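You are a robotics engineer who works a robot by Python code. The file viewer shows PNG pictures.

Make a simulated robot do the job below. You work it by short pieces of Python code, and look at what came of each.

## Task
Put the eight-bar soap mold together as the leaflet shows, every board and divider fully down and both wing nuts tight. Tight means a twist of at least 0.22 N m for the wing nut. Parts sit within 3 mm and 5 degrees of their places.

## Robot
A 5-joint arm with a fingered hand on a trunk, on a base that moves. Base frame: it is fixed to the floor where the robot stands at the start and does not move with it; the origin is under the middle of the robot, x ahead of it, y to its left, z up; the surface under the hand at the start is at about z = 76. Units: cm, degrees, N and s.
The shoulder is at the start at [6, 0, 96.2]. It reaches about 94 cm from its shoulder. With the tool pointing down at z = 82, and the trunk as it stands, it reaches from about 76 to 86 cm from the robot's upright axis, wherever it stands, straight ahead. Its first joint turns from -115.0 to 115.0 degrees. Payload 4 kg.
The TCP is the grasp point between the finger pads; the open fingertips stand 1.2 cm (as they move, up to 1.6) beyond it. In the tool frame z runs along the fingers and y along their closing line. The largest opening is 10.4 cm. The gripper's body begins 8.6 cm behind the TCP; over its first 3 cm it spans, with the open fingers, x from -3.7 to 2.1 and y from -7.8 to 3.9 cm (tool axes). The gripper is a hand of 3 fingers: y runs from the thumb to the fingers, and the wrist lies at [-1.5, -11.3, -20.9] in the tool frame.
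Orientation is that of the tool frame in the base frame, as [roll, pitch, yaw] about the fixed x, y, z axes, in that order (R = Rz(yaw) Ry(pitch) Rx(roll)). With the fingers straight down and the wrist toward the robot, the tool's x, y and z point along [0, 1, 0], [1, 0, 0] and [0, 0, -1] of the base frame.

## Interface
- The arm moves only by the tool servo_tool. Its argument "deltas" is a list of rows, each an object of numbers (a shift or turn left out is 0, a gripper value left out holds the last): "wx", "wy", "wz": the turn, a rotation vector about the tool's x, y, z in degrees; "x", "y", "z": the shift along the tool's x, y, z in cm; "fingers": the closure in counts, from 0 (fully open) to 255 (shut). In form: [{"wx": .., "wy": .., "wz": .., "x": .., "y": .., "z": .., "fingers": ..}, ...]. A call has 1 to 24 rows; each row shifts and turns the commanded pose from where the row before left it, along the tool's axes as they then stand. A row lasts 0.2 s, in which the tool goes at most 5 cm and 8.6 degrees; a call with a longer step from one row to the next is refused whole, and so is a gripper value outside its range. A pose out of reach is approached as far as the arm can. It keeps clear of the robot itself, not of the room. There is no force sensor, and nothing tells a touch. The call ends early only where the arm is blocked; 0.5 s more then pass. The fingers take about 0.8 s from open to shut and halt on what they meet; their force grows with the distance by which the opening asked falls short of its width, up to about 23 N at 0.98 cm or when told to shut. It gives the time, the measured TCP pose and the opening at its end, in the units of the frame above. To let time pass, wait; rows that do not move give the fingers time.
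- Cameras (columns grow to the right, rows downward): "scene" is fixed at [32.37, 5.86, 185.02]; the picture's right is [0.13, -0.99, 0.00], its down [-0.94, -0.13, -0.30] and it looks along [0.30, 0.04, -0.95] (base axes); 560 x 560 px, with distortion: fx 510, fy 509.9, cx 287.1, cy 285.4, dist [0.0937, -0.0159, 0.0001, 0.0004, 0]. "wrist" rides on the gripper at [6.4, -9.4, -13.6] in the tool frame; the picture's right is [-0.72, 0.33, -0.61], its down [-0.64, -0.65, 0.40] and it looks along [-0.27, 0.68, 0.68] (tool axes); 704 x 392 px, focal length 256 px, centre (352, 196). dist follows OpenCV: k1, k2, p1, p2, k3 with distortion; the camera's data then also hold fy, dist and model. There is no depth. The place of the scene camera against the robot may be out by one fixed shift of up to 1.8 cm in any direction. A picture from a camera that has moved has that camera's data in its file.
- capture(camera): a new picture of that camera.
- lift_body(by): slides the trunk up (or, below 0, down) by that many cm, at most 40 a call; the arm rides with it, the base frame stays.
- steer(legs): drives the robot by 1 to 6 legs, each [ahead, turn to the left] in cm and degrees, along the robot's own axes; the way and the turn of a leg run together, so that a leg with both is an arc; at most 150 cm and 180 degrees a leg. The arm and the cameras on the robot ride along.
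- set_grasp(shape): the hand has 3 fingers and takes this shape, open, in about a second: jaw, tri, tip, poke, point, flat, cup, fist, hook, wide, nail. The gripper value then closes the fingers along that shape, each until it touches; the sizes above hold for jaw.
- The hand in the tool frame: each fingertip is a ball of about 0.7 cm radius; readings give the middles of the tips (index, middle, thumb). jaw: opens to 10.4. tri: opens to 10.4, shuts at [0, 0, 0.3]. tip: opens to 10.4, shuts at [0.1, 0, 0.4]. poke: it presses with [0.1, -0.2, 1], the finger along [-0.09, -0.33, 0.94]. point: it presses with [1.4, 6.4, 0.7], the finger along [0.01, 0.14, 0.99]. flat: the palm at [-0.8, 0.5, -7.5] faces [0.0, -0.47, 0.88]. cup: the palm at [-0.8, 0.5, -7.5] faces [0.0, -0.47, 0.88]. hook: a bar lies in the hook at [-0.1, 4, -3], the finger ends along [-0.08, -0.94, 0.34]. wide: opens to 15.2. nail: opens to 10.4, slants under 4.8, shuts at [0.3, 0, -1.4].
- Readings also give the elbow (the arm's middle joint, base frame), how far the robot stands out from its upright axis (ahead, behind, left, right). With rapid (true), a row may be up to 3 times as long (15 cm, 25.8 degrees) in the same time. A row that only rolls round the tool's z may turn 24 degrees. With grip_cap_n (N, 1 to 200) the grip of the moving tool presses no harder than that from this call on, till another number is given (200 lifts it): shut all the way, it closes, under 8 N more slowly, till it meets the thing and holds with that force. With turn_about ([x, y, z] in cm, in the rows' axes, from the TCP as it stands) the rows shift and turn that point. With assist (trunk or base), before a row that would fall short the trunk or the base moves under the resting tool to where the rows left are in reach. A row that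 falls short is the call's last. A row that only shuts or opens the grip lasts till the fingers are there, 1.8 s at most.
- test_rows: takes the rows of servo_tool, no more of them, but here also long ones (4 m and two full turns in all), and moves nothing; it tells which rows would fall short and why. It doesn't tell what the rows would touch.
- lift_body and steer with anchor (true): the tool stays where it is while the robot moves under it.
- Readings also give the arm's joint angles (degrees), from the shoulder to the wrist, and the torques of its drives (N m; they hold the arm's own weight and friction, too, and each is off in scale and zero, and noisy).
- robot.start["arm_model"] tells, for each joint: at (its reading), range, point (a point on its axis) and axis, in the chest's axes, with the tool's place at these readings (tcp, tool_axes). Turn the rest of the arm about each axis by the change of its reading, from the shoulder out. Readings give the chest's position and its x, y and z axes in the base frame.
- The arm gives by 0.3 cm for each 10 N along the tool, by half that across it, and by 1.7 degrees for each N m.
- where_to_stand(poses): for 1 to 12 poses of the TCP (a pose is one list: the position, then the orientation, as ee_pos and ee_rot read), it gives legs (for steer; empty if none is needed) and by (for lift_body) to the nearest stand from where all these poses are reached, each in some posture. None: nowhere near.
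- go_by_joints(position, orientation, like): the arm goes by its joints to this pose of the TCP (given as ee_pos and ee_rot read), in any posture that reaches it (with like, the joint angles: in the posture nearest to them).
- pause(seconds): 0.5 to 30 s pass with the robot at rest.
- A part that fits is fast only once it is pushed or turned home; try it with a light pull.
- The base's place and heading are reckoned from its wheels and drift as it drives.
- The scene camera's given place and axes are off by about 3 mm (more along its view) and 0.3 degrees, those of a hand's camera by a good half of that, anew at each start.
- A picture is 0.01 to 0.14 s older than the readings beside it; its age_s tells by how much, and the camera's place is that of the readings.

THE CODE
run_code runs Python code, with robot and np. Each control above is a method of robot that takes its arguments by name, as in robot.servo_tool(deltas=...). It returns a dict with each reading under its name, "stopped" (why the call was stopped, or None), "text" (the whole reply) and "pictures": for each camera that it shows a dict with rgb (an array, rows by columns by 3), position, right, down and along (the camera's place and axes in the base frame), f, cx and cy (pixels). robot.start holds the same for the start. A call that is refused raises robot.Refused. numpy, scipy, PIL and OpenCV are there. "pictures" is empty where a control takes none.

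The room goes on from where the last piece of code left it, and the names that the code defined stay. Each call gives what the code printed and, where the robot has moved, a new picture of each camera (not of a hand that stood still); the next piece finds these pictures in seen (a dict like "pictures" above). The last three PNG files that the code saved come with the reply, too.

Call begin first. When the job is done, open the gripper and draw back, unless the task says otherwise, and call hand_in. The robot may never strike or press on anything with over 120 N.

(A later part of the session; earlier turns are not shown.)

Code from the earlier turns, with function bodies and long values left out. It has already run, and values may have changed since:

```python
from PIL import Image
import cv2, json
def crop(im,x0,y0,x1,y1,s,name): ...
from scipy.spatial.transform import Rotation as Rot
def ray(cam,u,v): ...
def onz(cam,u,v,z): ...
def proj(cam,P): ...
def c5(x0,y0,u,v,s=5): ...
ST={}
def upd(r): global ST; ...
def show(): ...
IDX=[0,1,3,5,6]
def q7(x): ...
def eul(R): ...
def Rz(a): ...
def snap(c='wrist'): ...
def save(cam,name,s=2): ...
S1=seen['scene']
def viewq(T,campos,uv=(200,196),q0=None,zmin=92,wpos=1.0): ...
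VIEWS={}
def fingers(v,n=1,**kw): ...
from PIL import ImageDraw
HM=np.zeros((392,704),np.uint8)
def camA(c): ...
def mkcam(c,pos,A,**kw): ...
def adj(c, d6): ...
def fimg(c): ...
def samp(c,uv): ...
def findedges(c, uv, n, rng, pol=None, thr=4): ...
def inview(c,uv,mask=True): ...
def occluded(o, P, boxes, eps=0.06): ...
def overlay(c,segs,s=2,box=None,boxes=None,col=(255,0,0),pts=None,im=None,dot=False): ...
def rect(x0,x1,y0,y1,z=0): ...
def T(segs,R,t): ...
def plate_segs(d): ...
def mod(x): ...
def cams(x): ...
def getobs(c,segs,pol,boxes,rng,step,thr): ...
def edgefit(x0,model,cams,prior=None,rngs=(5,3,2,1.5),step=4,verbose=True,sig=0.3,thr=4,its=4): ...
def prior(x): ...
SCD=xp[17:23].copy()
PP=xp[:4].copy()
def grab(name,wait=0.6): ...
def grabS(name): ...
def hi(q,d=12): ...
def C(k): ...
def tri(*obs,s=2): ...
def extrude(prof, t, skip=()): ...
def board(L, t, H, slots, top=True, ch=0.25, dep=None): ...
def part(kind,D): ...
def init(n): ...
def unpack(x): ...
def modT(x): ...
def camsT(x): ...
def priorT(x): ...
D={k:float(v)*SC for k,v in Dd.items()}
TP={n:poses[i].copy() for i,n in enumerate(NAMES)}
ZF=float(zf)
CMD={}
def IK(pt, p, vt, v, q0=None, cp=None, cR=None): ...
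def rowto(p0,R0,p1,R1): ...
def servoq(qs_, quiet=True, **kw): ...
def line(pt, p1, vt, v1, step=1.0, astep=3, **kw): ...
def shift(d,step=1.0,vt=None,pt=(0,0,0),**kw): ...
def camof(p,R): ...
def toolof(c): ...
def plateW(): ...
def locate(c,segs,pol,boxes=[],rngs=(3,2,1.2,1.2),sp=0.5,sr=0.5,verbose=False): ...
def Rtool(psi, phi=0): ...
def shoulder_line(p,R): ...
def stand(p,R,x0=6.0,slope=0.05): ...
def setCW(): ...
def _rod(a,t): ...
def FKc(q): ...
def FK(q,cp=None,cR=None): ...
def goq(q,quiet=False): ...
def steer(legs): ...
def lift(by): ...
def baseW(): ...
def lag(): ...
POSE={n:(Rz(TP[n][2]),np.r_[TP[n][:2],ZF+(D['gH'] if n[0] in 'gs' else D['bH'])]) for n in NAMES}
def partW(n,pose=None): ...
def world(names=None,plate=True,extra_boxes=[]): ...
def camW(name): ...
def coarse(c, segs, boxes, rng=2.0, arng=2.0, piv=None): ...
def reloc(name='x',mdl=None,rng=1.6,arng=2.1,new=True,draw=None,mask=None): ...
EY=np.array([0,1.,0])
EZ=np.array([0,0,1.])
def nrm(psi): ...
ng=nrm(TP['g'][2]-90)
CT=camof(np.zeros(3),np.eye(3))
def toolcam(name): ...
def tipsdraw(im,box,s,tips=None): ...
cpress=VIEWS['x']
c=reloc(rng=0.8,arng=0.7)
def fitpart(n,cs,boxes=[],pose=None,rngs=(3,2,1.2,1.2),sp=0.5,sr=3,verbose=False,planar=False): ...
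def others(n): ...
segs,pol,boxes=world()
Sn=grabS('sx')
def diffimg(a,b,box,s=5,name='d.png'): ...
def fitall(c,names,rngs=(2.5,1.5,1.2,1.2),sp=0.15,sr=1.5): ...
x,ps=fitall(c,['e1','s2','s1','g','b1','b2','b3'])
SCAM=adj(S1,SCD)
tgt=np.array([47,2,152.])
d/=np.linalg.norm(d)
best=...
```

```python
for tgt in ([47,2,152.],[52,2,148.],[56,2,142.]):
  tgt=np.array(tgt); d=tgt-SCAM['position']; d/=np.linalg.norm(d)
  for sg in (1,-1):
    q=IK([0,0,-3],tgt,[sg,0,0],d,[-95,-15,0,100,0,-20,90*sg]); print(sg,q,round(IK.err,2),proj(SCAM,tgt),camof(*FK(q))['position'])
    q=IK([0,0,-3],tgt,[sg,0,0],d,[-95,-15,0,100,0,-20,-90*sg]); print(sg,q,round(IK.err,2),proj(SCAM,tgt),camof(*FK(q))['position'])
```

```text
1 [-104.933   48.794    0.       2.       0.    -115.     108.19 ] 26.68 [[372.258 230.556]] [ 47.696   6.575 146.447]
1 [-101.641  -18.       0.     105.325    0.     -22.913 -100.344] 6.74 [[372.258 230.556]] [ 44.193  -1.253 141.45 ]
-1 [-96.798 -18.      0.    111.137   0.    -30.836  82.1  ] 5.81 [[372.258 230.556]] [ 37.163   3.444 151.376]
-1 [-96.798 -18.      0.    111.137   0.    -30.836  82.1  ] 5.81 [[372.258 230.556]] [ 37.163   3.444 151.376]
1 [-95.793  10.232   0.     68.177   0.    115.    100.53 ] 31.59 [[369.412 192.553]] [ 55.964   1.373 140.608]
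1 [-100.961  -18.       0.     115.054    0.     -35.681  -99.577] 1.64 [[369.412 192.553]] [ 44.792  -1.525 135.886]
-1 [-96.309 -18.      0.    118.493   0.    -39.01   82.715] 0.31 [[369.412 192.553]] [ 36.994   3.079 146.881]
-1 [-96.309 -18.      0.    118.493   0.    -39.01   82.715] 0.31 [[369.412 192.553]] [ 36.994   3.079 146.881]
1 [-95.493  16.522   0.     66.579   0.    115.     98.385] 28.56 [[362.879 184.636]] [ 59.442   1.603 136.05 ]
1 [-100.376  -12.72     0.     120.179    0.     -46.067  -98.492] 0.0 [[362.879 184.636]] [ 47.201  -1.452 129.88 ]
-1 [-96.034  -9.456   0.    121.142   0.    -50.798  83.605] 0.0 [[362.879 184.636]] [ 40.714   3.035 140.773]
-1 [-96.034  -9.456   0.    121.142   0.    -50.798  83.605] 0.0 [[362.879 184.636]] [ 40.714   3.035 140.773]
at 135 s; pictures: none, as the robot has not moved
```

```python
tgt=np.array([54,2,145.]); d=tgt-SCAM['position']; d/=np.linalg.norm(d)
qside=IK([0,0,-3],tgt,[-1,0,0],d,[-96,-12,0,120,0,-45,83]); print(qside,IK.err)
goq([-85,10,0,100,0,20,0]); goq(qside)
def sideview(label):
    upd(robot.pause(seconds=0.5)); c=adj(grabS('sx'),SCD); p,R=FK(CMD['q'])
    ys=np.arange(-8,8,1/40); zs=np.arange(-10,3,1/40); Y,Z=np.meshgrid(ys,zs)
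    P=p+Y.reshape(-1,1)*R[:,1]+Z.reshape(-1,1)*R[:,2]; uv=proj(c,P).reshape(*Y.shape,2).astype(np.float32)
    im=Image.fromarray(cv2.remap(c['rgb'],uv[...,0],uv[...,1],cv2.INTER_CUBIC)); dd=ImageDraw.Draw(im)
    for y in range(-7,8):
        for z in range(-9,3): 
            u,v=(y+8)*40,(z+10)*40; dd.ellipse((u-1,v-1,u+1,v+1),fill=(255,0,0) if y and z else (0,255,0))
    for t in ST['tips']:
        u,v=(t[1]+8)*40,(t[2]+10)*40; dd.ellipse((u-28,v-28,u+28,v+28),outline=(255,255,0))
    dd.text((5,5),label+' w=%.2f'%ST['w'],fill=(255,255,255)); print(label,ST['w'],ST['tips'].tolist())
    return np.array(im)
ims=[sideview('jaw213')]
fingers(238,2); ims.append(sideview('jaw238'))
fingers(150,2); ims.append(sideview('jaw150'))
upd(robot.set_grasp(shape='tip')); fingers(232,2); ims.append(sideview('tip232'))
Image.fromarray(np.vstack([np.hstack(ims[:2]),np.hstack(ims[2:])])).save('a.png')
upd(robot.set_grasp(shape='nail')); fingers(180,2); ims=[sideview('nail180')]
fingers(235,2); ims.append(sideview('nail235'))
upd(robot.set_grasp(shape='poke')); ims.append(sideview('poke'))
upd(robot.set_grasp(shape='point')); ims.append(sideview('point'))
Image.fromarray(np.vstack([np.hstack(ims[:2]),np.hstack(ims[2:])])).save('b.png')
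```

```text
[-96.166 -14.268   0.    120.332   0.    -44.795  83.183] 3.589340049689168e-14
t 137.1 p [65.53, -8.55, 112.26] rot [166.8, 0.0, 83.5] w 1.82 q [-85.0, 9.7, 0.0, 100.5, 0.0, 19.6, 0.0] tq [-0.02, -13.1, 0.25, -8.01, 0.02, -0.71, 0.01] base [6.09, 2.99, -91.5] chest [6.05, 2.84, 105.91] stopped None
t 139.1 p [55.89, 4.56, 145.92] rot [49.1, -60.6, 170.8] w 1.82 q [-96.2, -14.4, 0.0, 120.5, 0.0, -44.9, 83.3] tq [0.53, -5.83, 0.24, -7.72, 0.02, -0.86, -0.15] base [6.09, 2.99, -91.5] chest [6.04, 2.83, 105.91] stopped None
jaw213 1.82 [[0.6, 1.59, 0.33], [-1.1, 1.62, 0.41], [-0.03, -1.66, 0.37]]
jaw238 0.71 [[0.58, 1.1, 0.41], [-1.1, 0.89, 0.23], [-0.03, -1.21, 0.3]]
jaw150 4.11 [[0.58, 2.79, 0.37], [-1.03, 2.77, 0.37], [-0.01, -2.98, 0.27]]
tip232 0.93 [[0.08, 1.11, 0.37], [-0.87, -0.38, -4.75], [-0.07, -1.31, 0.36]]
nail180 2.97 [[0.26, 2.17, -1.23], [-0.87, -0.38, -4.75], [0.18, -2.35, -1.47]]
nail235 0.73 [[0.37, 1.15, -1.36], [-0.87, -0.38, -4.75], [0.28, -1.24, -1.51]]
poke 0.0 [[0.22, 0.07, 0.27], [-0.85, -0.32, -4.7], [0.61, -0.39, -4.09]]
point 9.57 [[1.33, 6.22, -0.02], [-1.06, -0.63, -5.7], [1.81, 3.04, -2.7]]
at 156 s; pictures: scene, wrist, a.png, b.png
```

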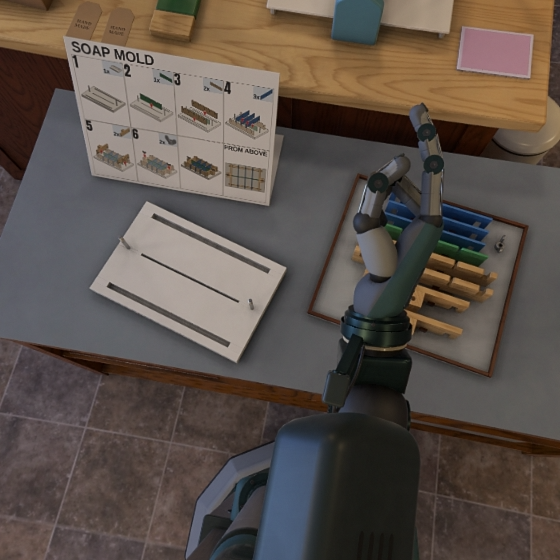

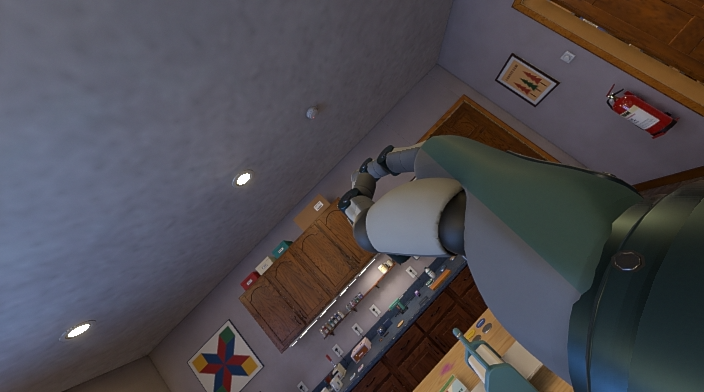

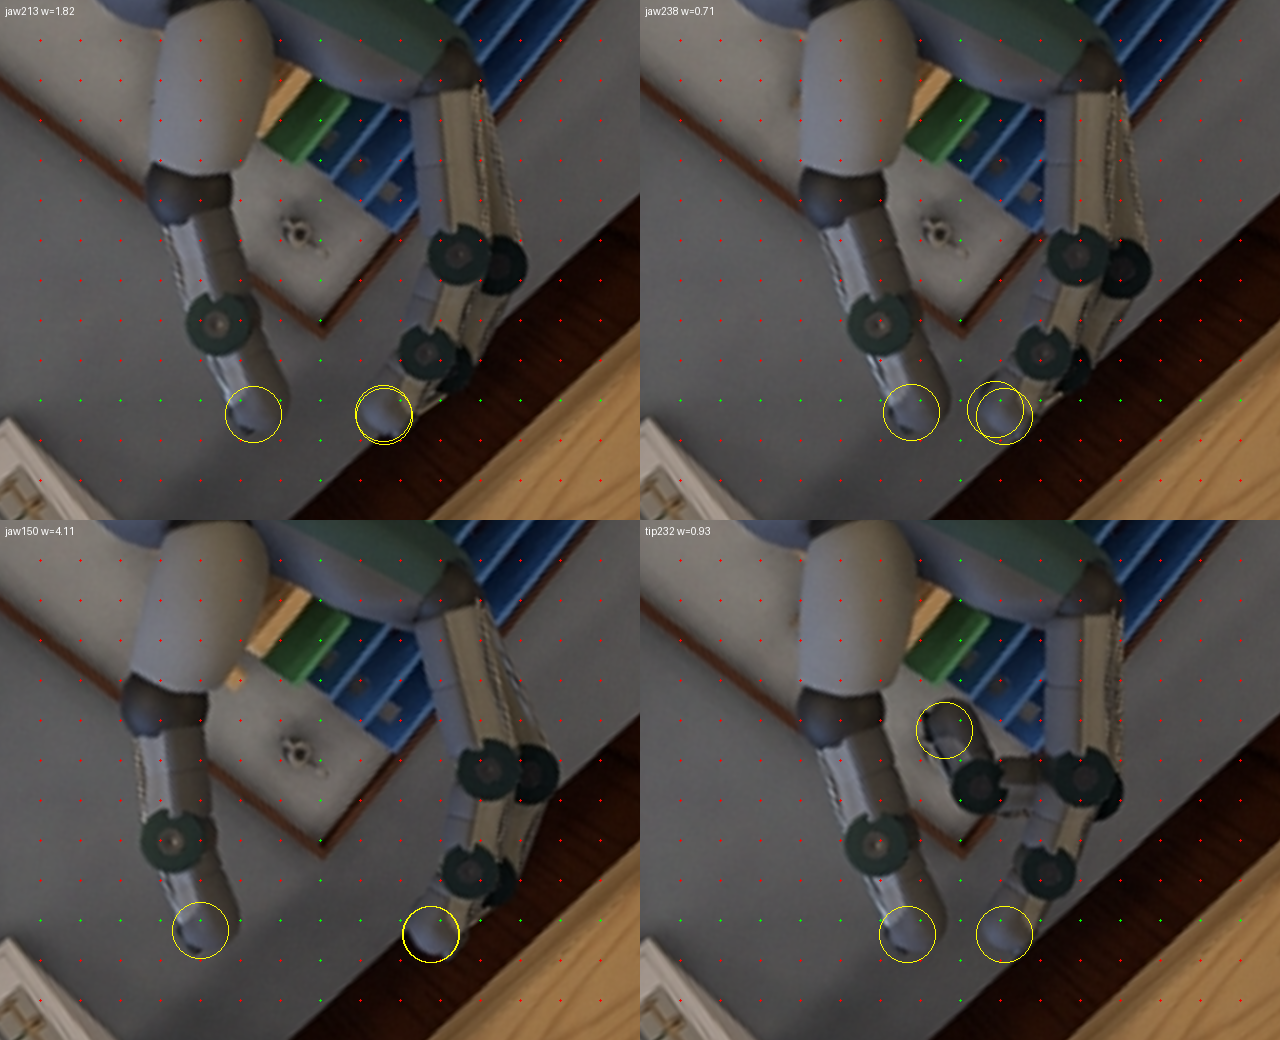

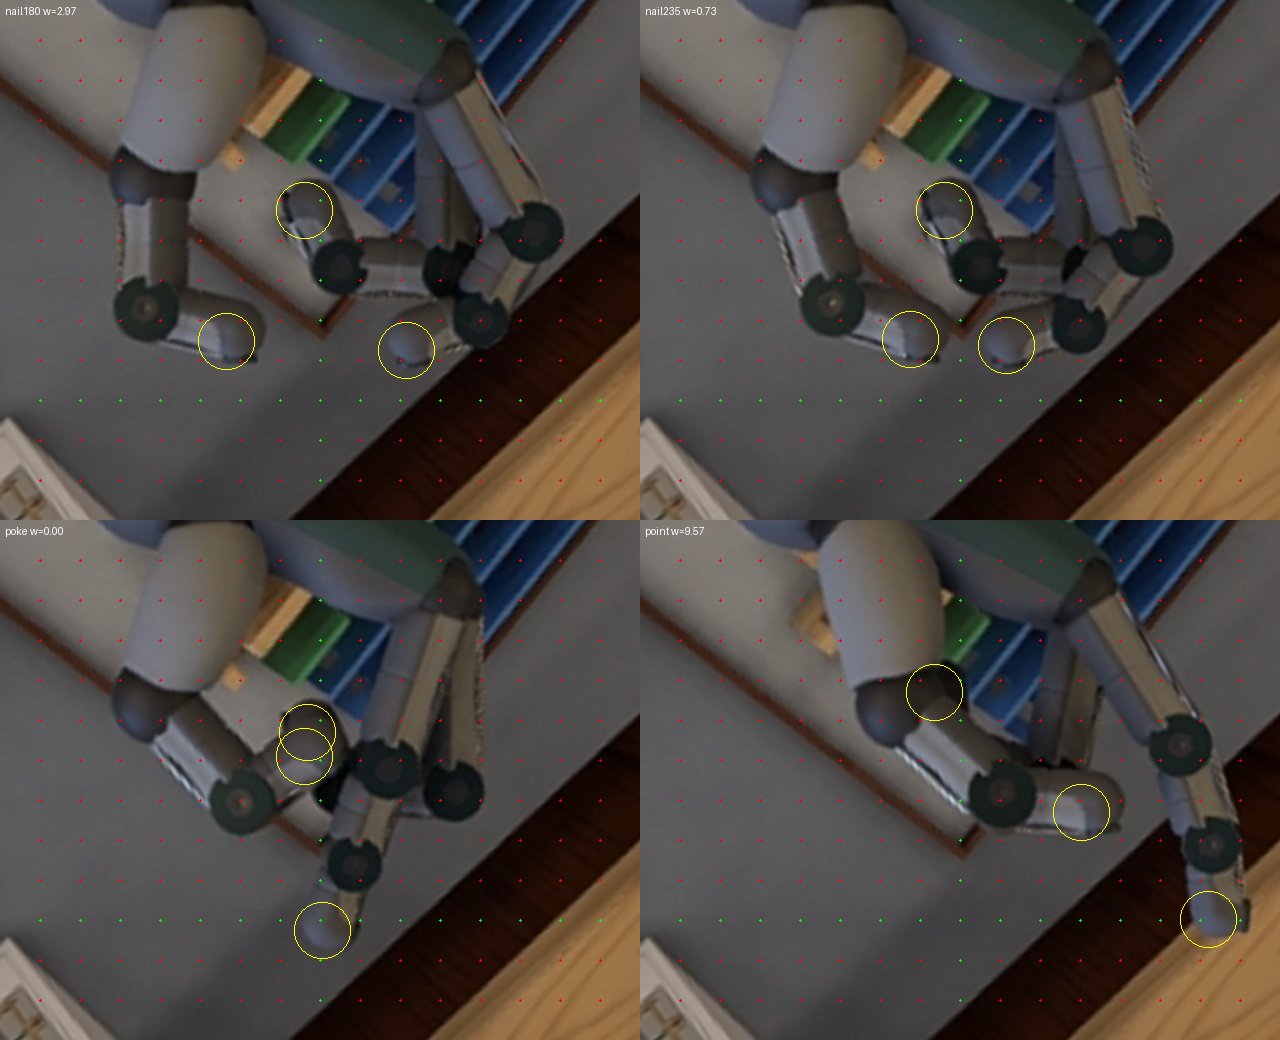

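```python
upd(robot.set_grasp(shape='jaw')); fingers(227,2); print(ST['w'])
goq([-85,10,0,100,0,20,0])
pg=np.r_[TP['g'][:2],0]+Rz(TP['g'][2])@[1.9,0,0]+[0,0,ZF+D['gH']-0.9]
goq(IK([0,0,0],pg+[0,0,12],EY,ng,[-80,50,0,60,0,30,0]))
line([0,0,0],pg+[0,0,3],EY,ng,step=2)
c=reloc(rng=0.6,arng=0.7)
x,ps=fitall(c,['e1','s2','s1','g','b1','b2','b3']); print(x.reshape(-1,6))
```

```text
1.05
t 161.7 p [65.54, -8.51, 112.26] rot [167.2, 0.1, 83.5] w 1.03 q [-85.1, 9.9, 0.0, 100.2, 0.0, 20.0, -0.1] tq [0.6, -13.25, 0.24, -7.88, 0.02, -0.68, -0.03] base [6.09, 2.99, -91.5] chest [6.05, 2.84, 105.91] stopped None
t 163.7 p [79.27, -16.39, 93.38] rot [-179.9, 0.1, 78.7] w 1.03 q [-80.1, 51.4, 0.0, 60.7, 0.0, 31.0, -0.1] tq [0.35, -23.52, 0.19, -7.35, 0.05, -0.65, -0.06] base [6.09, 2.99, -91.5] chest [6.04, 2.83, 105.91] stopped None
reloc coarse [ 0.1 -0.1  0. ] dp [-0.116 -0.01  -0.196] drot [ 0.196  0.119 -0.02 ] n 1374 med 0.151 base (array([6.095, 3.005]), np.float64(-92.51679394705737))
n [1426] med [0.11]
[[ 0.011  0.008 -0.056  0.016  0.049  0.023]
 [ 0.021  0.044  0.    -0.385  0.001  0.085]
 [ 0.001  0.03   0.003  0.014 -0.005 -0.047]
 [-0.006  0.008 -0.004  0.014  0.002 -0.032]
 [-0.008 -0.004  0.     0.127  0.002 -0.004]
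 [-0.017 -0.004 -0.    -0.05  -0.     0.016]
 [-0.006 -0.042  0.001 -0.362  0.     0.042]
 [ 0.015 -0.043  0.    -0.18  -0.    -0.027]]
at 166 s; pictures: scene, wrist
```

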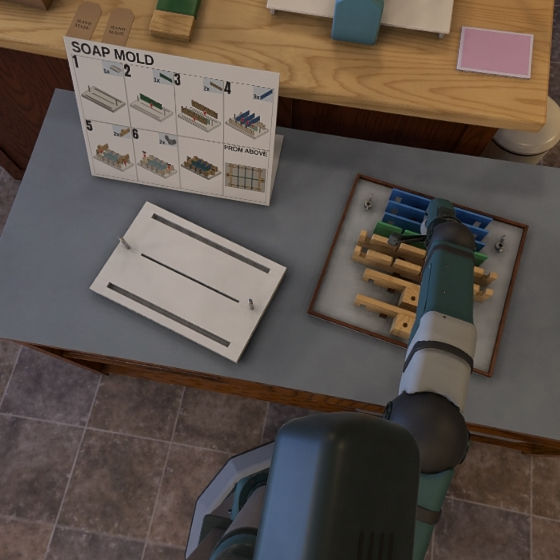

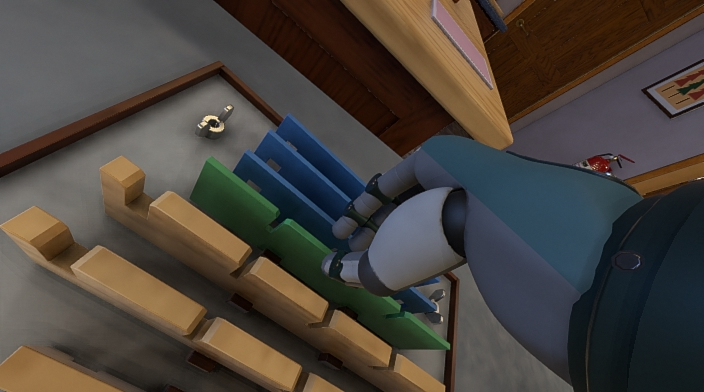

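```python
def jac(q,pt=(0,0,0)):
    J=[]; p0,R0=FK(q); p0=p0+R0@np.array(pt,float)
    for i in IDX:
        qq=np.array(q,float); qq[i]+=0.01; p,R=FK(qq); J.append((p+R@np.array(pt,float)-p0)/np.radians(0.01)/100)
    return np.array(J)
TQ0=None
def tq(n=3):
    a=[]
    for i in range(n): upd(robot.pause(seconds=0.5)); a.append(ST['tq'])
    return np.mean(a,0)
def tare(n=3):
    global TQ0; TQ0=tq(n)
def force(t=None):
    t=ST['tq'] if t is None else t
    w=np.array([1/0.4,1/0.6,1/0.3,1/0.1,1/0.08])
    return -np.linalg.lstsq(jac(CMD['q'])*w[:,None],(t-TQ0)[IDX]*w,rcond=None)[0]
line([0,0,0],pg+[0,0,2]-0.05*ng,EY,ng,step=0.5); tare()
for h in (1.0,0.5,0.2,0):
    line([0,0,0],pg+[0,0,h]-0.05*ng,EY,ng,step=0.5); F=force(tq(1)); print(h,F,lag()[0])
    if np.linalg.norm(F)>4: break
```

```text
1.0 [-0.061 -0.029  0.029] [ 0.011  0.035 -0.074]
0.5 [ 0.112 -0.047 -0.143] [-0.09   0.007 -0.114]
0.2 [-0.036  0.093  1.546] [-0.098  0.097 -0.044]
0 [ 0.18  -0.116 -0.114] [ 0.1    0.004 -0.004]
at 173 s; pictures: scene, wrist
```

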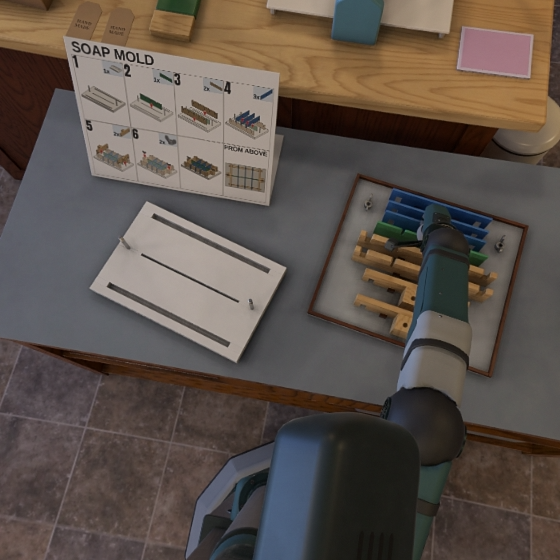

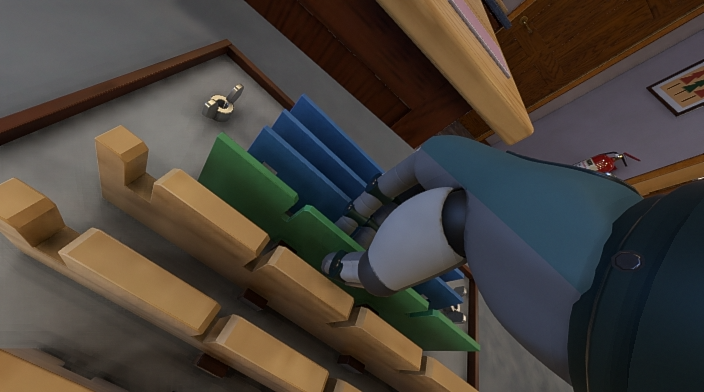

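```python
fingers(255,2); print(ST['w'],ST['tips'].tolist(),force(tq(1)))
p,R=FK(CMD['q']); HELD=dict(n='g',pose=(R.T@POSE['g'][0],R.T@(POSE['g'][1]-p)))
shift([0,0,1.5],vt=EY,step=0.4); print(ST['w'],force(tq(1)))
shift([0,0,7],vt=EY,step=1); print(ST['w'],force(tq(1)))
def inhand(name='x',new=True,rngs=(5,3,2,1.2,1.2),draw=None,sp=0.5,sr=3):
    if new: grab(name)
    c=toolcam(name); pose,x=fitpart(HELD['n'],[c],pose=HELD['pose'],rngs=rngs,sp=sp,sr=sr); HELD['pose']=pose; r=edgefit.rs[0]
    print('inhand d',x,'t',pose[1],'n',len(r),'med',round(np.median(np.abs(r)),3),'sd',edgefit.sd)
    if draw:
        s,b=partW(HELD['n'],pose); overlay(c,s,4,box=(170,90,520,392),boxes=b,dot=True).save(draw)
    return pose
inhand(draw='a.png'); del POSE['g']
```

```text
0.01 [[0.04, 0.82, 0.41], [-1.07, 0.84, 0.29], [-0.08, -0.52, 0.24]] [ 0.228  0.064 -0.787]
0.03 [-0.225  0.059 -0.415]
0.03 [-0.639  0.026 -0.074]
inhand d [ 0.12  -0.303 -0.117  3.163 -1.165  1.336] t [-1.782  0.353 -0.778] n 355 med 0.133 sd [0.009 0.011 0.015 0.084 0.082 0.056]
at 179 s; pictures: scene, wrist, a.png
```

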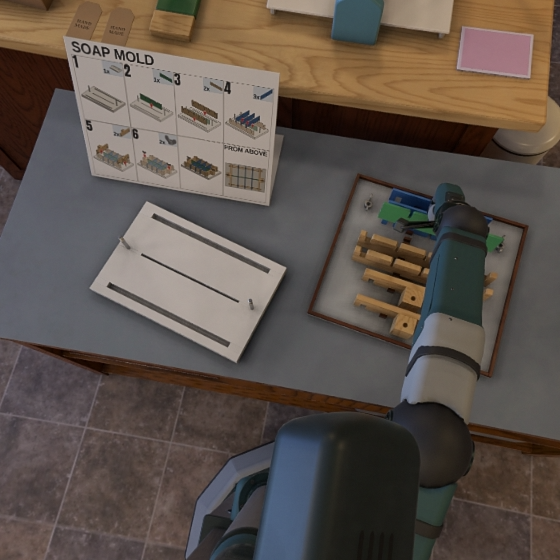

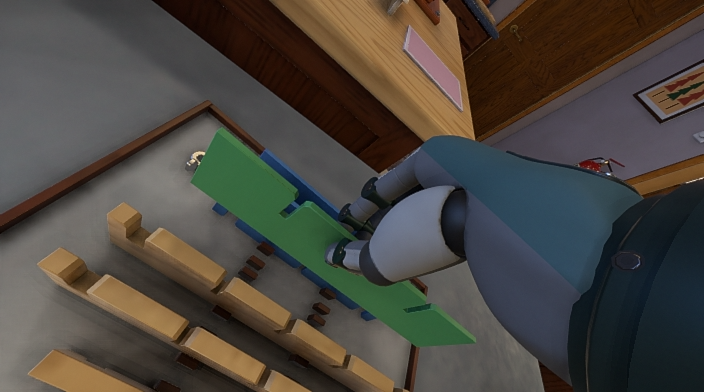

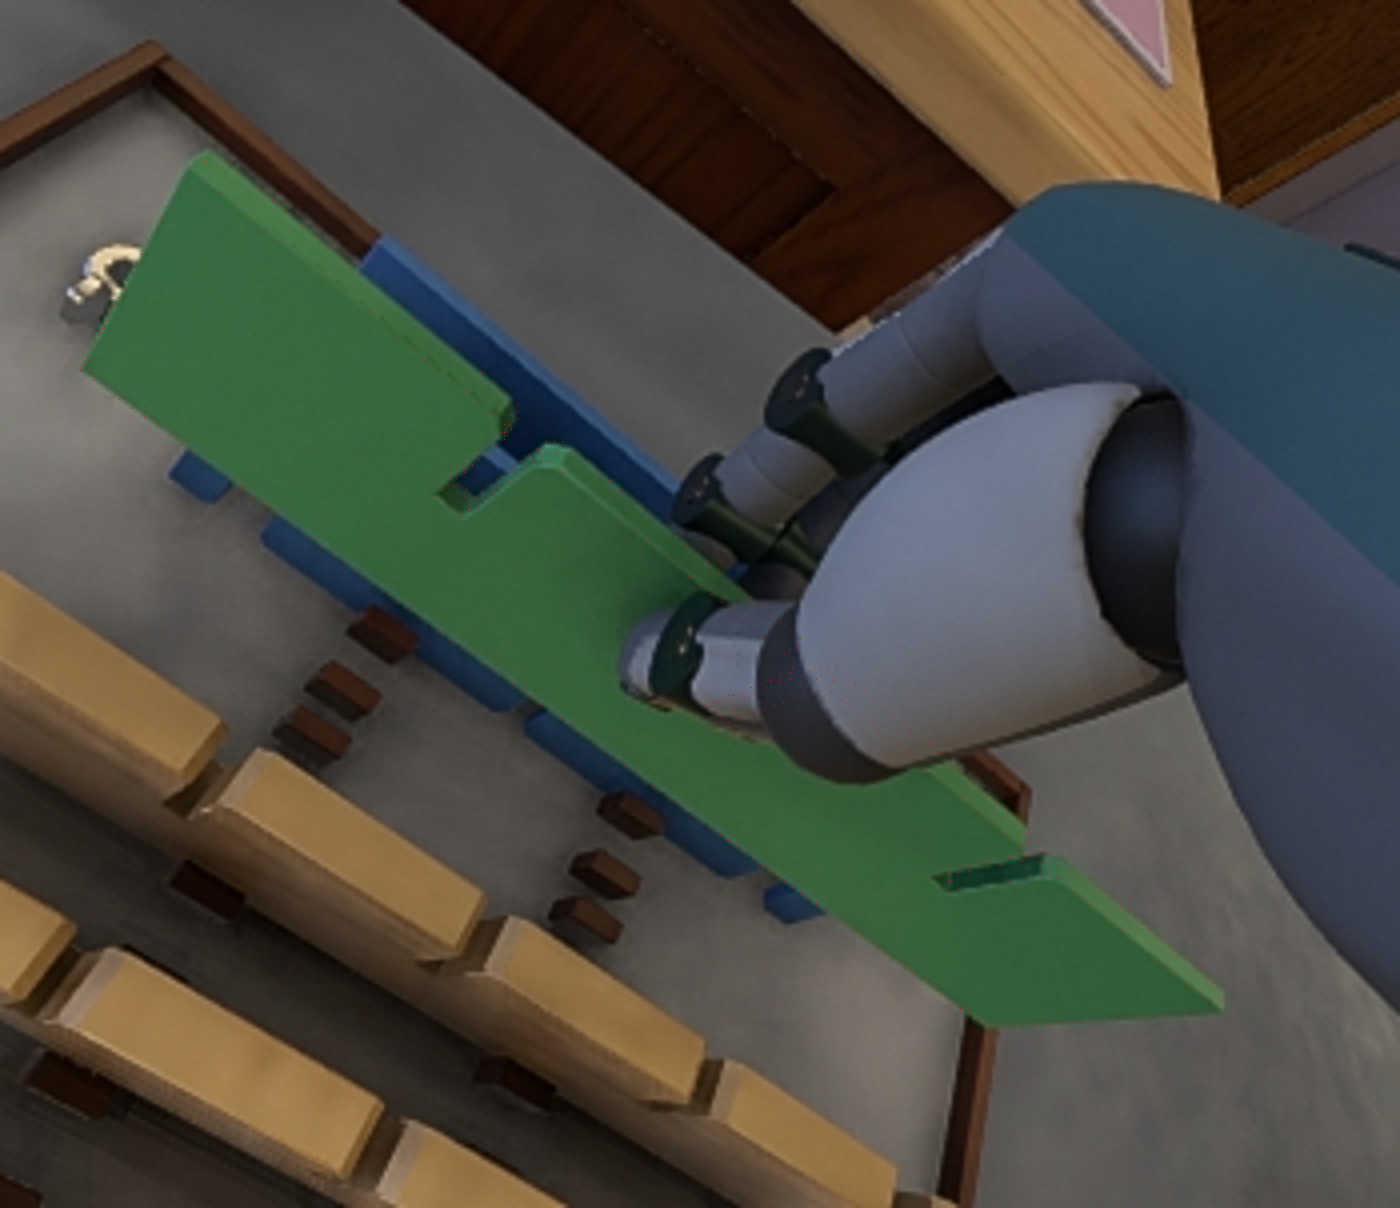

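```python
GD=D['gH']-D['bH']; print('groove depth',GD,D)
def plateP(x,y,z): return PP[:3]+Rz(PP[3])@np.array([x,y,z],float)
TARGET=dict(g=(Rz(PP[3]),plateP(0,0,D['bH'])))
def toolfor(pose):
    Rh,th=HELD['pose']; R=pose[0]@Rh.T; return pose[1]-R@th,R
def drive_line(p,R):
    # straight distance along the present heading that brings the shoulder onto the needed line
    w,a=shoulder_line(p,R); b,h=baseW(); e=nrm(h)[:2]; s=b+6*e
    d,r=np.linalg.solve(np.stack([e,a],1),w-s); return d,r
p,R=FK(CMD['q'])
line([0,0,0],[60,-13.5,96],R.T@EZ,EZ,step=2.5)
d,r=drive_line(*toolfor(TARGET['g'])); print(d,r)
steer([[d,0]])
Rh,th=HELD['pose']
q=IK(th,TARGET['g'][1]+[0,0,12],Rh[:,1],TARGET['g'][0][:,1]); print(q,IK.err)
line(th,TARGET['g'][1]+[0,0,12],Rh[:,1],TARGET['g'][0][:,1],step=2)
c=grab('x')
```

```text
groove depth 0.9944124165631099 {'gL': 12.052033328739194, 'gt': 0.48680731055390497, 'gH': 5.899144513878844, 'pitch': 6.203291334846959, 'sw': 0.5630464165133443, 'ch': 0.16839753856921327, 'sL': 14.713333890551334, 'st': 1.190344266828289, 'eo': 12.752054146221909, 'ew': 1.3240942784104028, 'dep': 2.4970299674270615, 'bL': 11.111274435070856, 'bH': 4.904732097315734, 'so': 9.142274310955921, 'lw': 2.0001265466467637, 'ld': 3.989963166774533, 'ho': 2.67, 'dep2': 2.5314172730829907, 'ch2': 0.16922686140750373}
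-57.494195151790606 52.3171390877511
t 184.5 p [61.59, 44.44, 95.81] rot [-179.9, 0.1, 78.4] w 0.02 q [-80.1, 18.5, 0.0, 111.9, 0.0, 12.8, -0.1] tq [0.16, -15.37, 0.21, -6.81, 0.04, -0.64, -0.06] base [7.58, 60.05, -91.6] chest [7.54, 60.05, 105.85] stopped None
[-70.951  26.04    0.    104.096   0.      9.677  -1.69 ] 6.193329289139691e-14
at 187 s; pictures: scene, wrist
```

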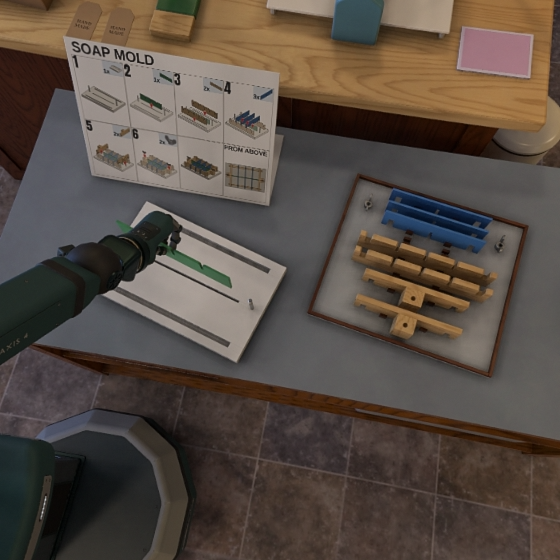

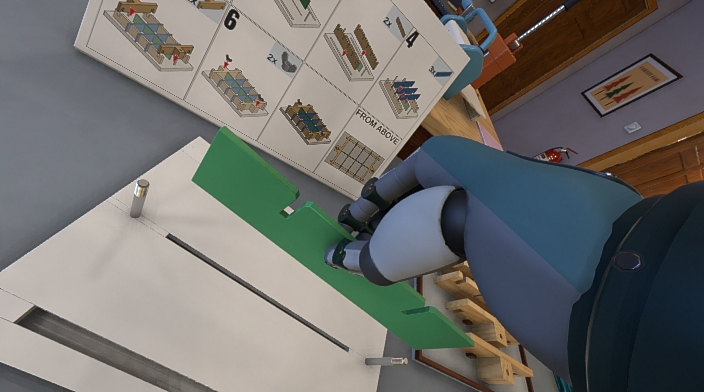

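```python
def heldmask(dil=5):
    m=np.zeros((392,704),np.uint8)
    if HELD:
        for R,t,lo,h in partW(HELD['n'],HELD['pose'])[1]:
            cs=np.array([[x,y,z] for x in (lo[0],h[0]) for y in (lo[1],h[1]) for z in (lo[2],h[2])])@R.T+t
            cv2.fillConvexPoly(m,cv2.convexHull(np.rint(proj(CT,cs)).astype(np.int32)),1)
        m=cv2.dilate(m,np.ones((2*dil+1,2*dil+1),np.uint8))
    return m|HM
INPLATE=[]
def platemodel(): return world(INPLATE)
def err(cam,target):
    # pose of the held part in the target's frame
    p,R=toolof(cam); Rh,th=HELD['pose']; Rb=R@Rh; tb=p+R@th
    return target[0].T@(tb-target[1]),np.degrees(Rot.from_matrix(target[0].T@Rb).as_rotvec()),(Rb,tb)
inhand(new=False,rngs=(2,1.2,1.2))
c=reloc(new=False,mdl=platemodel(),mask=heldmask(),draw='a.png')
print(err(c,TARGET['g'])[:2], drive_line(*toolfor(TARGET['g'])))
```

```text
inhand d [-0.025  0.08  -0.038 -0.275 -0.644 -0.865] t [-1.808  0.272 -0.745] n 356 med 0.092 sd [0.009 0.011 0.014 0.081 0.076 0.055]
reloc coarse [ 0.05 -0.3  -0.2 ] dp [ 0.059  0.249 -0.084] drot [ 0.259  0.187 -0.05 ] n 370 med 0.049 base (array([ 8.666, 60.487]), np.float64(-92.7612129781187))
(array([ 0.227,  0.103, 11.872]), array([-0.012, -1.   , -0.917])) (np.float64(0.0623452756967419), np.float64(52.42670093621707))
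at 187 s; pictures: a.png
```

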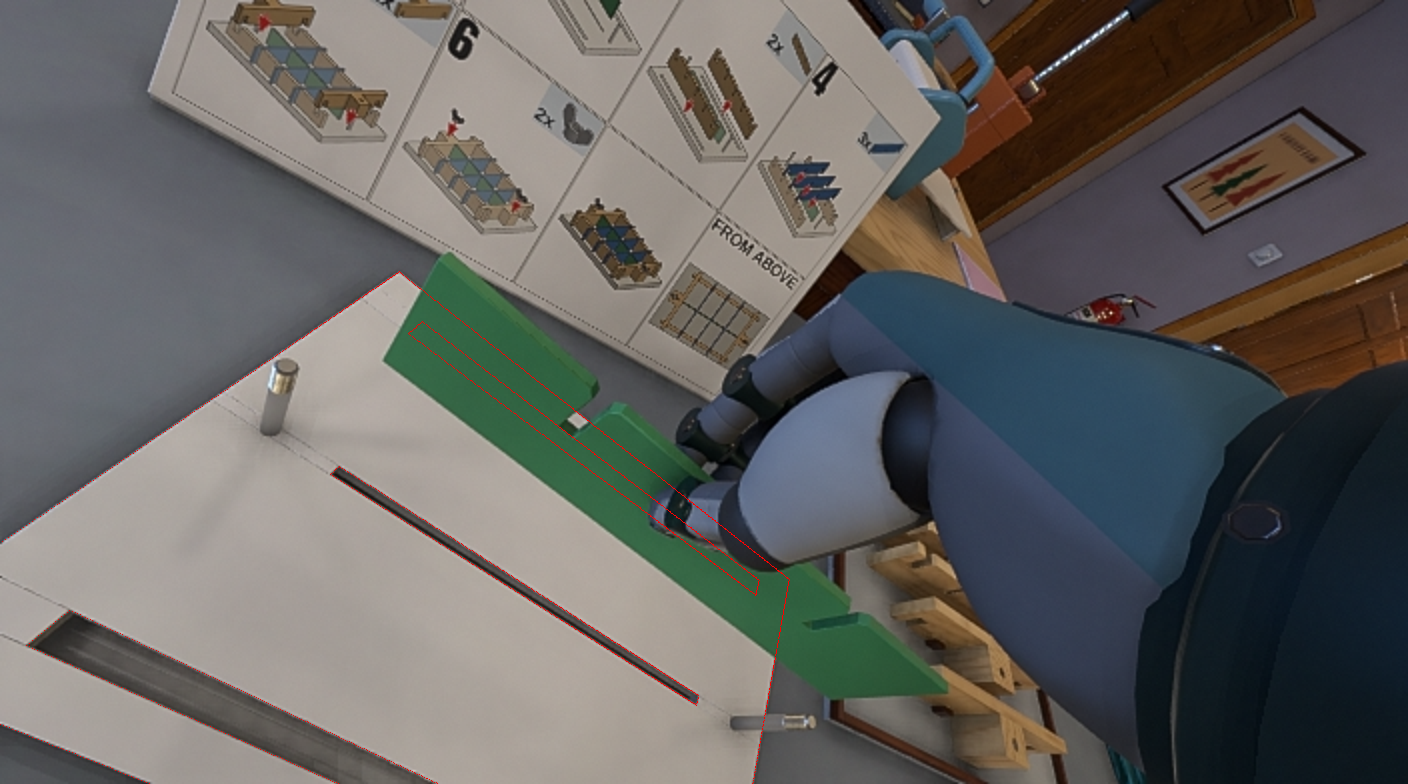

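```python
def measure(target,mdl=None,verbose=True,rngs=(3,2,1.2,1.2),name='x',below=None):
    grab(name,0.5); c0=toolcam(name)
    p,R=FK(CMD['q'])
    if below is not None:
        # hide what is under the plate's top or behind placed parts
        bx=[(R.T@Rb,R.T@(tb-p),lo,h) for Rb,tb,lo,h in (mdl or platemodel())[2]]
    else: bx=[]
    pose,x=fitpart(HELD['n'],[c0],bx,pose=HELD['pose'],rngs=rngs); HELD['pose']=pose; r1=edgefit.rs[0]
    VIEWS[name]['mask']=heldmask(3)
    segs,pol,boxes=mdl or platemodel()
    c=locate(camW(name),segs,pol,boxes,rngs=(3,2,1.2,1.2),sp=0.3,sr=0.4); r2=edgefit.rs[0]
    del VIEWS[name]['mask']; c.pop('mask',None)
    e,er,(Rb,tb)=err(c,target); H=D['gH'] if HELD['n'][0] in 'gs' else D['bH']
    HELD['eff']=(R.T@Rb,R.T@(tb-p)); HELD['cam']=c; HELD['W']=(Rb,tb); HELD['H']=H
    eb=target[0].T@(tb-Rb[:,2]*H-(target[1]-target[0][:,2]*H))
    if verbose: print('bottom',eb,'rot',er,'| slip',x,'n',len(r1),len(r2),'med %.2f %.2f'%(np.median(np.abs(r1)),np.median(np.abs(r2))),'tool dz %.2f'%(toolof(c)[0]-p)[2])
    HELD['eb']=eb; HELD['er']=er
    return eb,er
def goto_rel(target,off,lean=0,yaw=0,step=0.7,px=0,**kw):
    # bottom middle of the held part to target + off (target axes)
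    Rh,th=HELD['eff']; H=HELD['H']; Rt,tt=target
    v=Rt@Rz(yaw)@Rot.from_euler('x',lean,degrees=True).as_matrix()[:,1]
    return line(th+Rh@[px,0,-H],tt+Rt@(np.array(off,float)+[px,0,-H]),Rh[:,1],v,step=step,astep=1.5,**kw)
def view(name='a.png',box=(130,90,520,392),s=3.5,model=True):
    c=HELD['cam']; sg,b=partW(HELD['n'],HELD['W']); S,_,B=platemodel()
    im=overlay(c,sg if model else [],s,box=box,boxes=b+B,dot=True)
    if model: overlay(c,S,s,box=box,boxes=b+B,dot=True,col=(0,255,255),im=im)
    im.save(name)
tg=TARGET['g']
measure(tg); goto_rel(tg,[0,0,7],step=1.5); measure(tg); goto_rel(tg,[0,0,3],step=1); measure(tg); goto_rel(tg,[0,0,2.5]); measure(tg); view()
```

```text
bottom [ 0.334  0.103 11.873] rot [-0.001 -0.991 -0.917] | slip [ 0.001  0.     0.     0.005  0.003 -0.001] n 355 371 med 0.09 0.05 tool dz -0.00
bottom [ 0.058 -0.017  7.061] rot [-0.342  0.018  0.01 ] | slip [ 0.011 -0.006 -0.002  0.046  0.052 -0.083] n 361 391 med 0.06 0.05 tool dz 0.06
bottom [-0.73  -0.177  2.379] rot [ 3.268  5.574 -4.872] | slip [-0.156 -0.553 -0.642  3.099  5.451 -4.981] n 192 499 med 0.53 0.08 tool dz 0.04
bottom [0.58  0.383 3.062] rot [-2.849  4.17   3.722] | slip [-0.022  0.637  0.646 -3.178 -4.803  3.814] n 365 494 med 0.10 0.10 tool dz 0.01
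at 192 s; pictures: scene, wrist, a.png
```

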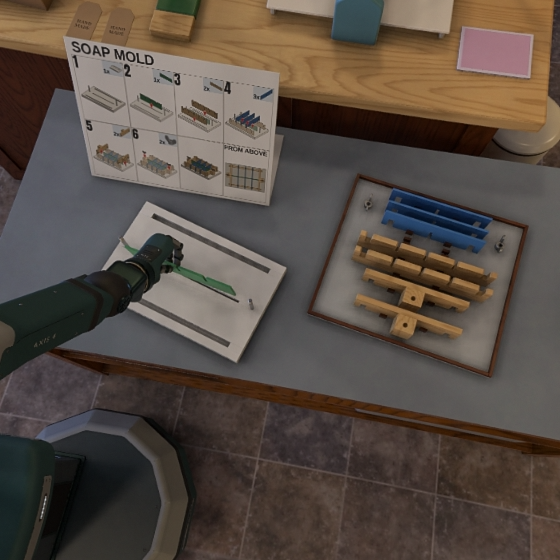

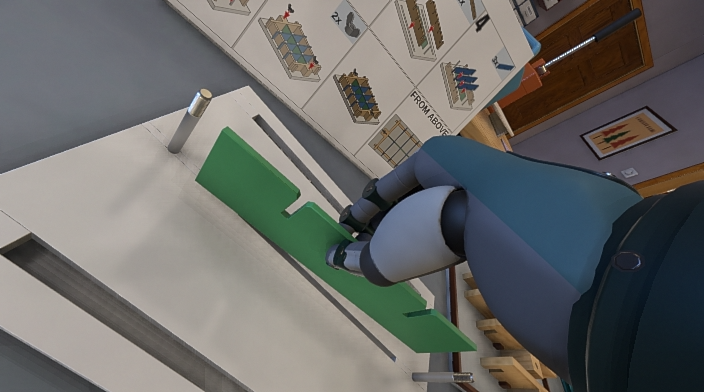

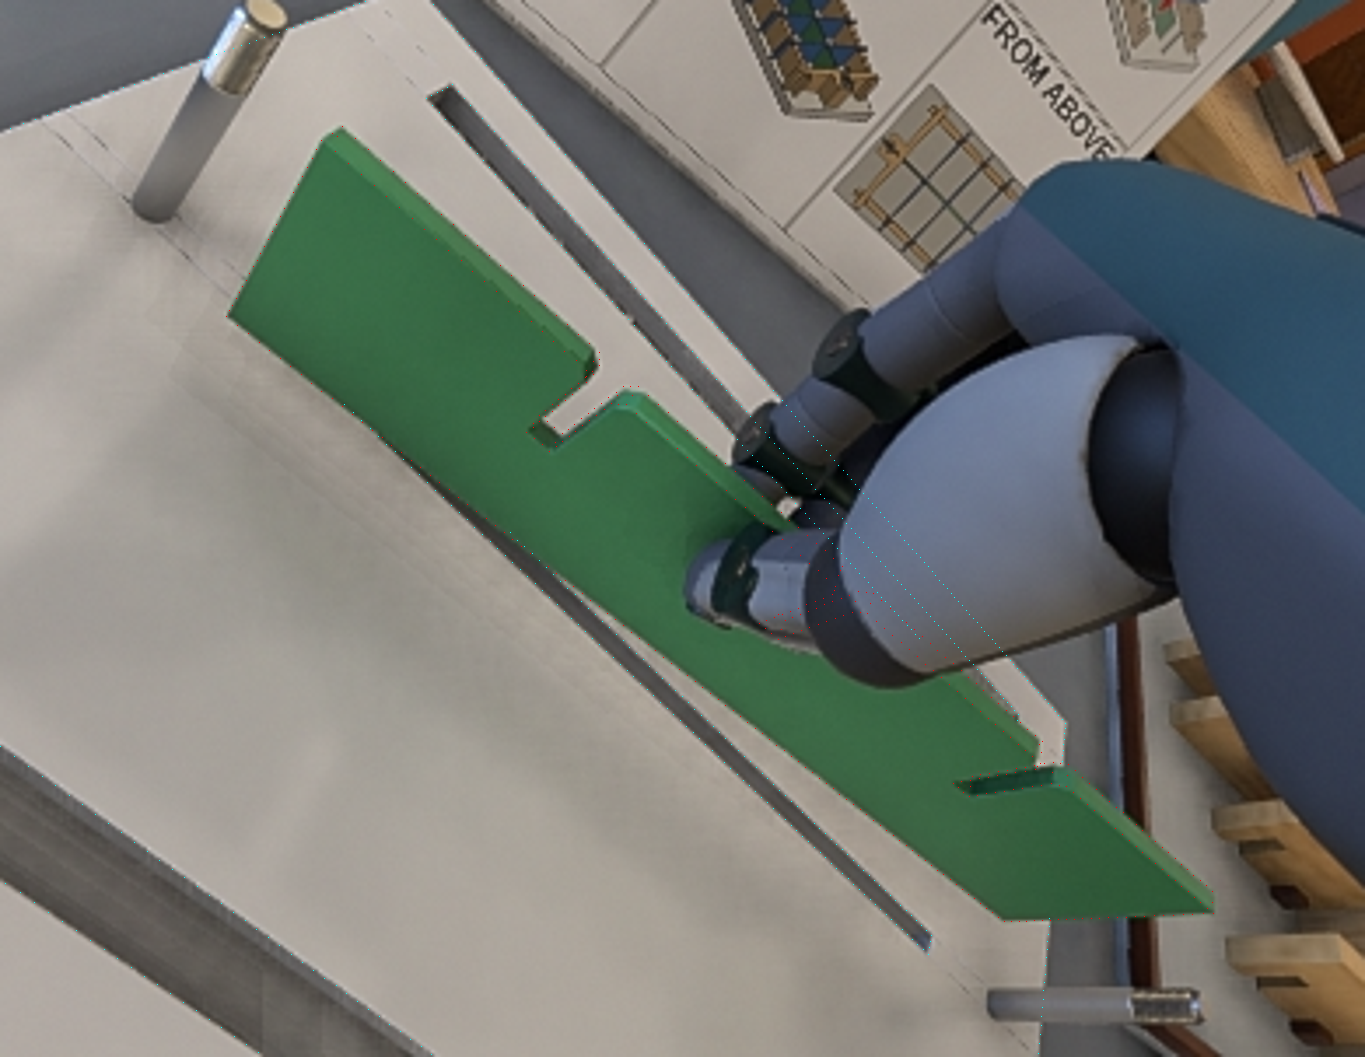

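```python
print(ST['tips'].tolist(),ST['w'])
shift([0,0,2],vt=HELD['eff'][0][:,1])
def partness(rgb,kind):
    r,g,b=rgb[...,0],rgb[...,1],rgb[...,2]; s=r+g+b+15
    if kind=='g': return np.clip(((g-(r+b)/2)/s-0.04)/0.05,0,1)
    if kind=='b': return np.clip(((b-r)/s-0.12)/0.06,0,1)
    return np.clip(((r-b)/s-0.13)/0.05,0,1)
def findedges(c,uv,n,rng,pol=None,thr=4):
    ts=np.arange(-rng-2,rng+2.01,0.25); t=np.stack([-n[:,1],n[:,0]],1)
    prof=0
    for o in (-1.5,-0.5,0.5,1.5):
        prof=prof+samp(c,uv[:,None,:]+n[:,None,:]*ts[None,:,None]+t[:,None,:]*o)/4
    g=(prof[:,8:-4]-prof[:,4:-8]); tg=ts[6:-6]
    m=np.sqrt((g**2).mean(-1))
    if pol is not None:
        s=np.sign(g.mean(-1)); m=np.where((pol[:,None]==0)|(s==pol[:,None]),m,0)
    w=m*np.exp(-0.5*(tg/(rng*1.0))**2)[None]
    if c.get('kind'):
        pn=partness(prof,c['kind']); w=w*(np.maximum(pn[:,:-12],pn[:,12:])>0.5)
    loc=np.zeros_like(m,bool); loc[:,1:-1]=(m[:,1:-1]>=m[:,:-2])&(m[:,1:-1]>=m[:,2:])
    w=np.where(loc,w,0); k=w.argmax(1); i=np.arange(len(k))
    ok=(w[i,k]>0)&(m[i,k]>thr)
    kk=np.clip(k,2,len(tg)-3); a,b,cc=m[i,kk-2],m[i,kk],m[i,kk+2]
    den=a-2*b+cc; off=np.where(den<-1e-6,0.5*(a-cc)/np.minimum(den,-1e-6),0)*0.5
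    return tg[kk]+np.clip(off,-.5,.5),ok,m[i,k]
def score(): 
    r=edgefit.rs[0]; return float((np.abs(r)<0.4).sum())
def fitheld(c0,bx=[]):
    c0=dict(c0,kind=HELD['n'][0]); best=None
    for rngs in ((1.5,1.2,1.2),(3,2,1.5,1.2,1.2),(6,5,4,3,2,1.5,1.2,1.2)):
        pose,x=fitpart(HELD['n'],[c0],bx,pose=HELD['pose'],rngs=rngs,sp=0.3,sr=2); sc=score()
        if best is None or sc>best[0]+3: best=(sc,pose,x,edgefit.rs[0])
    return best[1:]
class Bad(Exception): pass
def measure(target,mdl=None,verbose=True,name='x',below=False,new=True):
    if new: grab(name,0.5)
    c0=toolcam(name); p,R=FK(CMD['q']); mdl=mdl or platemodel()
    bx=[(R.T@Rb,R.T@(tb-p),lo,h) for Rb,tb,lo,h in mdl[2]] if below else []
    pose,x,r1=fitheld(c0,bx); old=HELD['pose']; HELD['pose']=pose
    cw=camW(name); cw['mask']=heldmask(3)
    c=locate(cw,*mdl,rngs=(3,2,1.2,1.2),sp=0.3,sr=0.4); r2=edgefit.rs[0]; c.pop('mask',None)
    e,er,(Rb,tb)=err(c,target); H=D['gH'] if HELD['n'][0] in 'gs' else D['bH']
    HELD.update(eff=(R.T@Rb,R.T@(tb-p)),cam=c,W=(Rb,tb),H=H)
    eb=target[0].T@(tb-Rb[:,2]*H-(target[1]-target[0][:,2]*H)); HELD.update(eb=eb,er=er)
    m1,m2=np.median(np.abs(r1)),np.median(np.abs(r2))
    if verbose: print('bottom',eb,'rot',er,'| slip',x.round(2),'n',len(r1),len(r2),'med %.2f %.2f'%(m1,m2),'tool dz %.2f'%(toolof(c)[0]-p)[2])
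    if m1>0.25 or m2>0.25:
        HELD['pose']=old; view(); raise Bad('poor fit')
    return eb,er
measure(tg); goto_rel(tg,[0,0,5]); measure(tg); print(ST['tips'].tolist()); upd(robot.pause(seconds=3)); measure(tg); view()
```

```text
[[0.63, 0.7, 0.38], [-1.1, 0.7, 0.3], [0.05, -0.69, 0.29]] 0.02
bottom [0.646 0.322 5.063] rot [-2.946  4.12   3.732] | slip [-0.    0.    0.   -0.07 -0.02  0.  ] n 367 509 med 0.08 0.08 tool dz 0.01
bottom [-0.081  0.037  4.996] rot [0.213 1.638 0.344] | slip [-0.   -0.   -0.   -0.06 -0.04  0.04] n 362 494 med 0.07 0.07 tool dz 0.01
[[0.63, 0.7, 0.38], [-1.1, 0.7, 0.3], [0.05, -0.69, 0.29]]
bottom [-0.083  0.037  5.002] rot [0.192 1.63  0.359] | slip [-0.    0.    0.   -0.01 -0.01  0.  ] n 360 494 med 0.07 0.08 tool dz 0.02
at 199 s; pictures: scene, wrist, a.png
```

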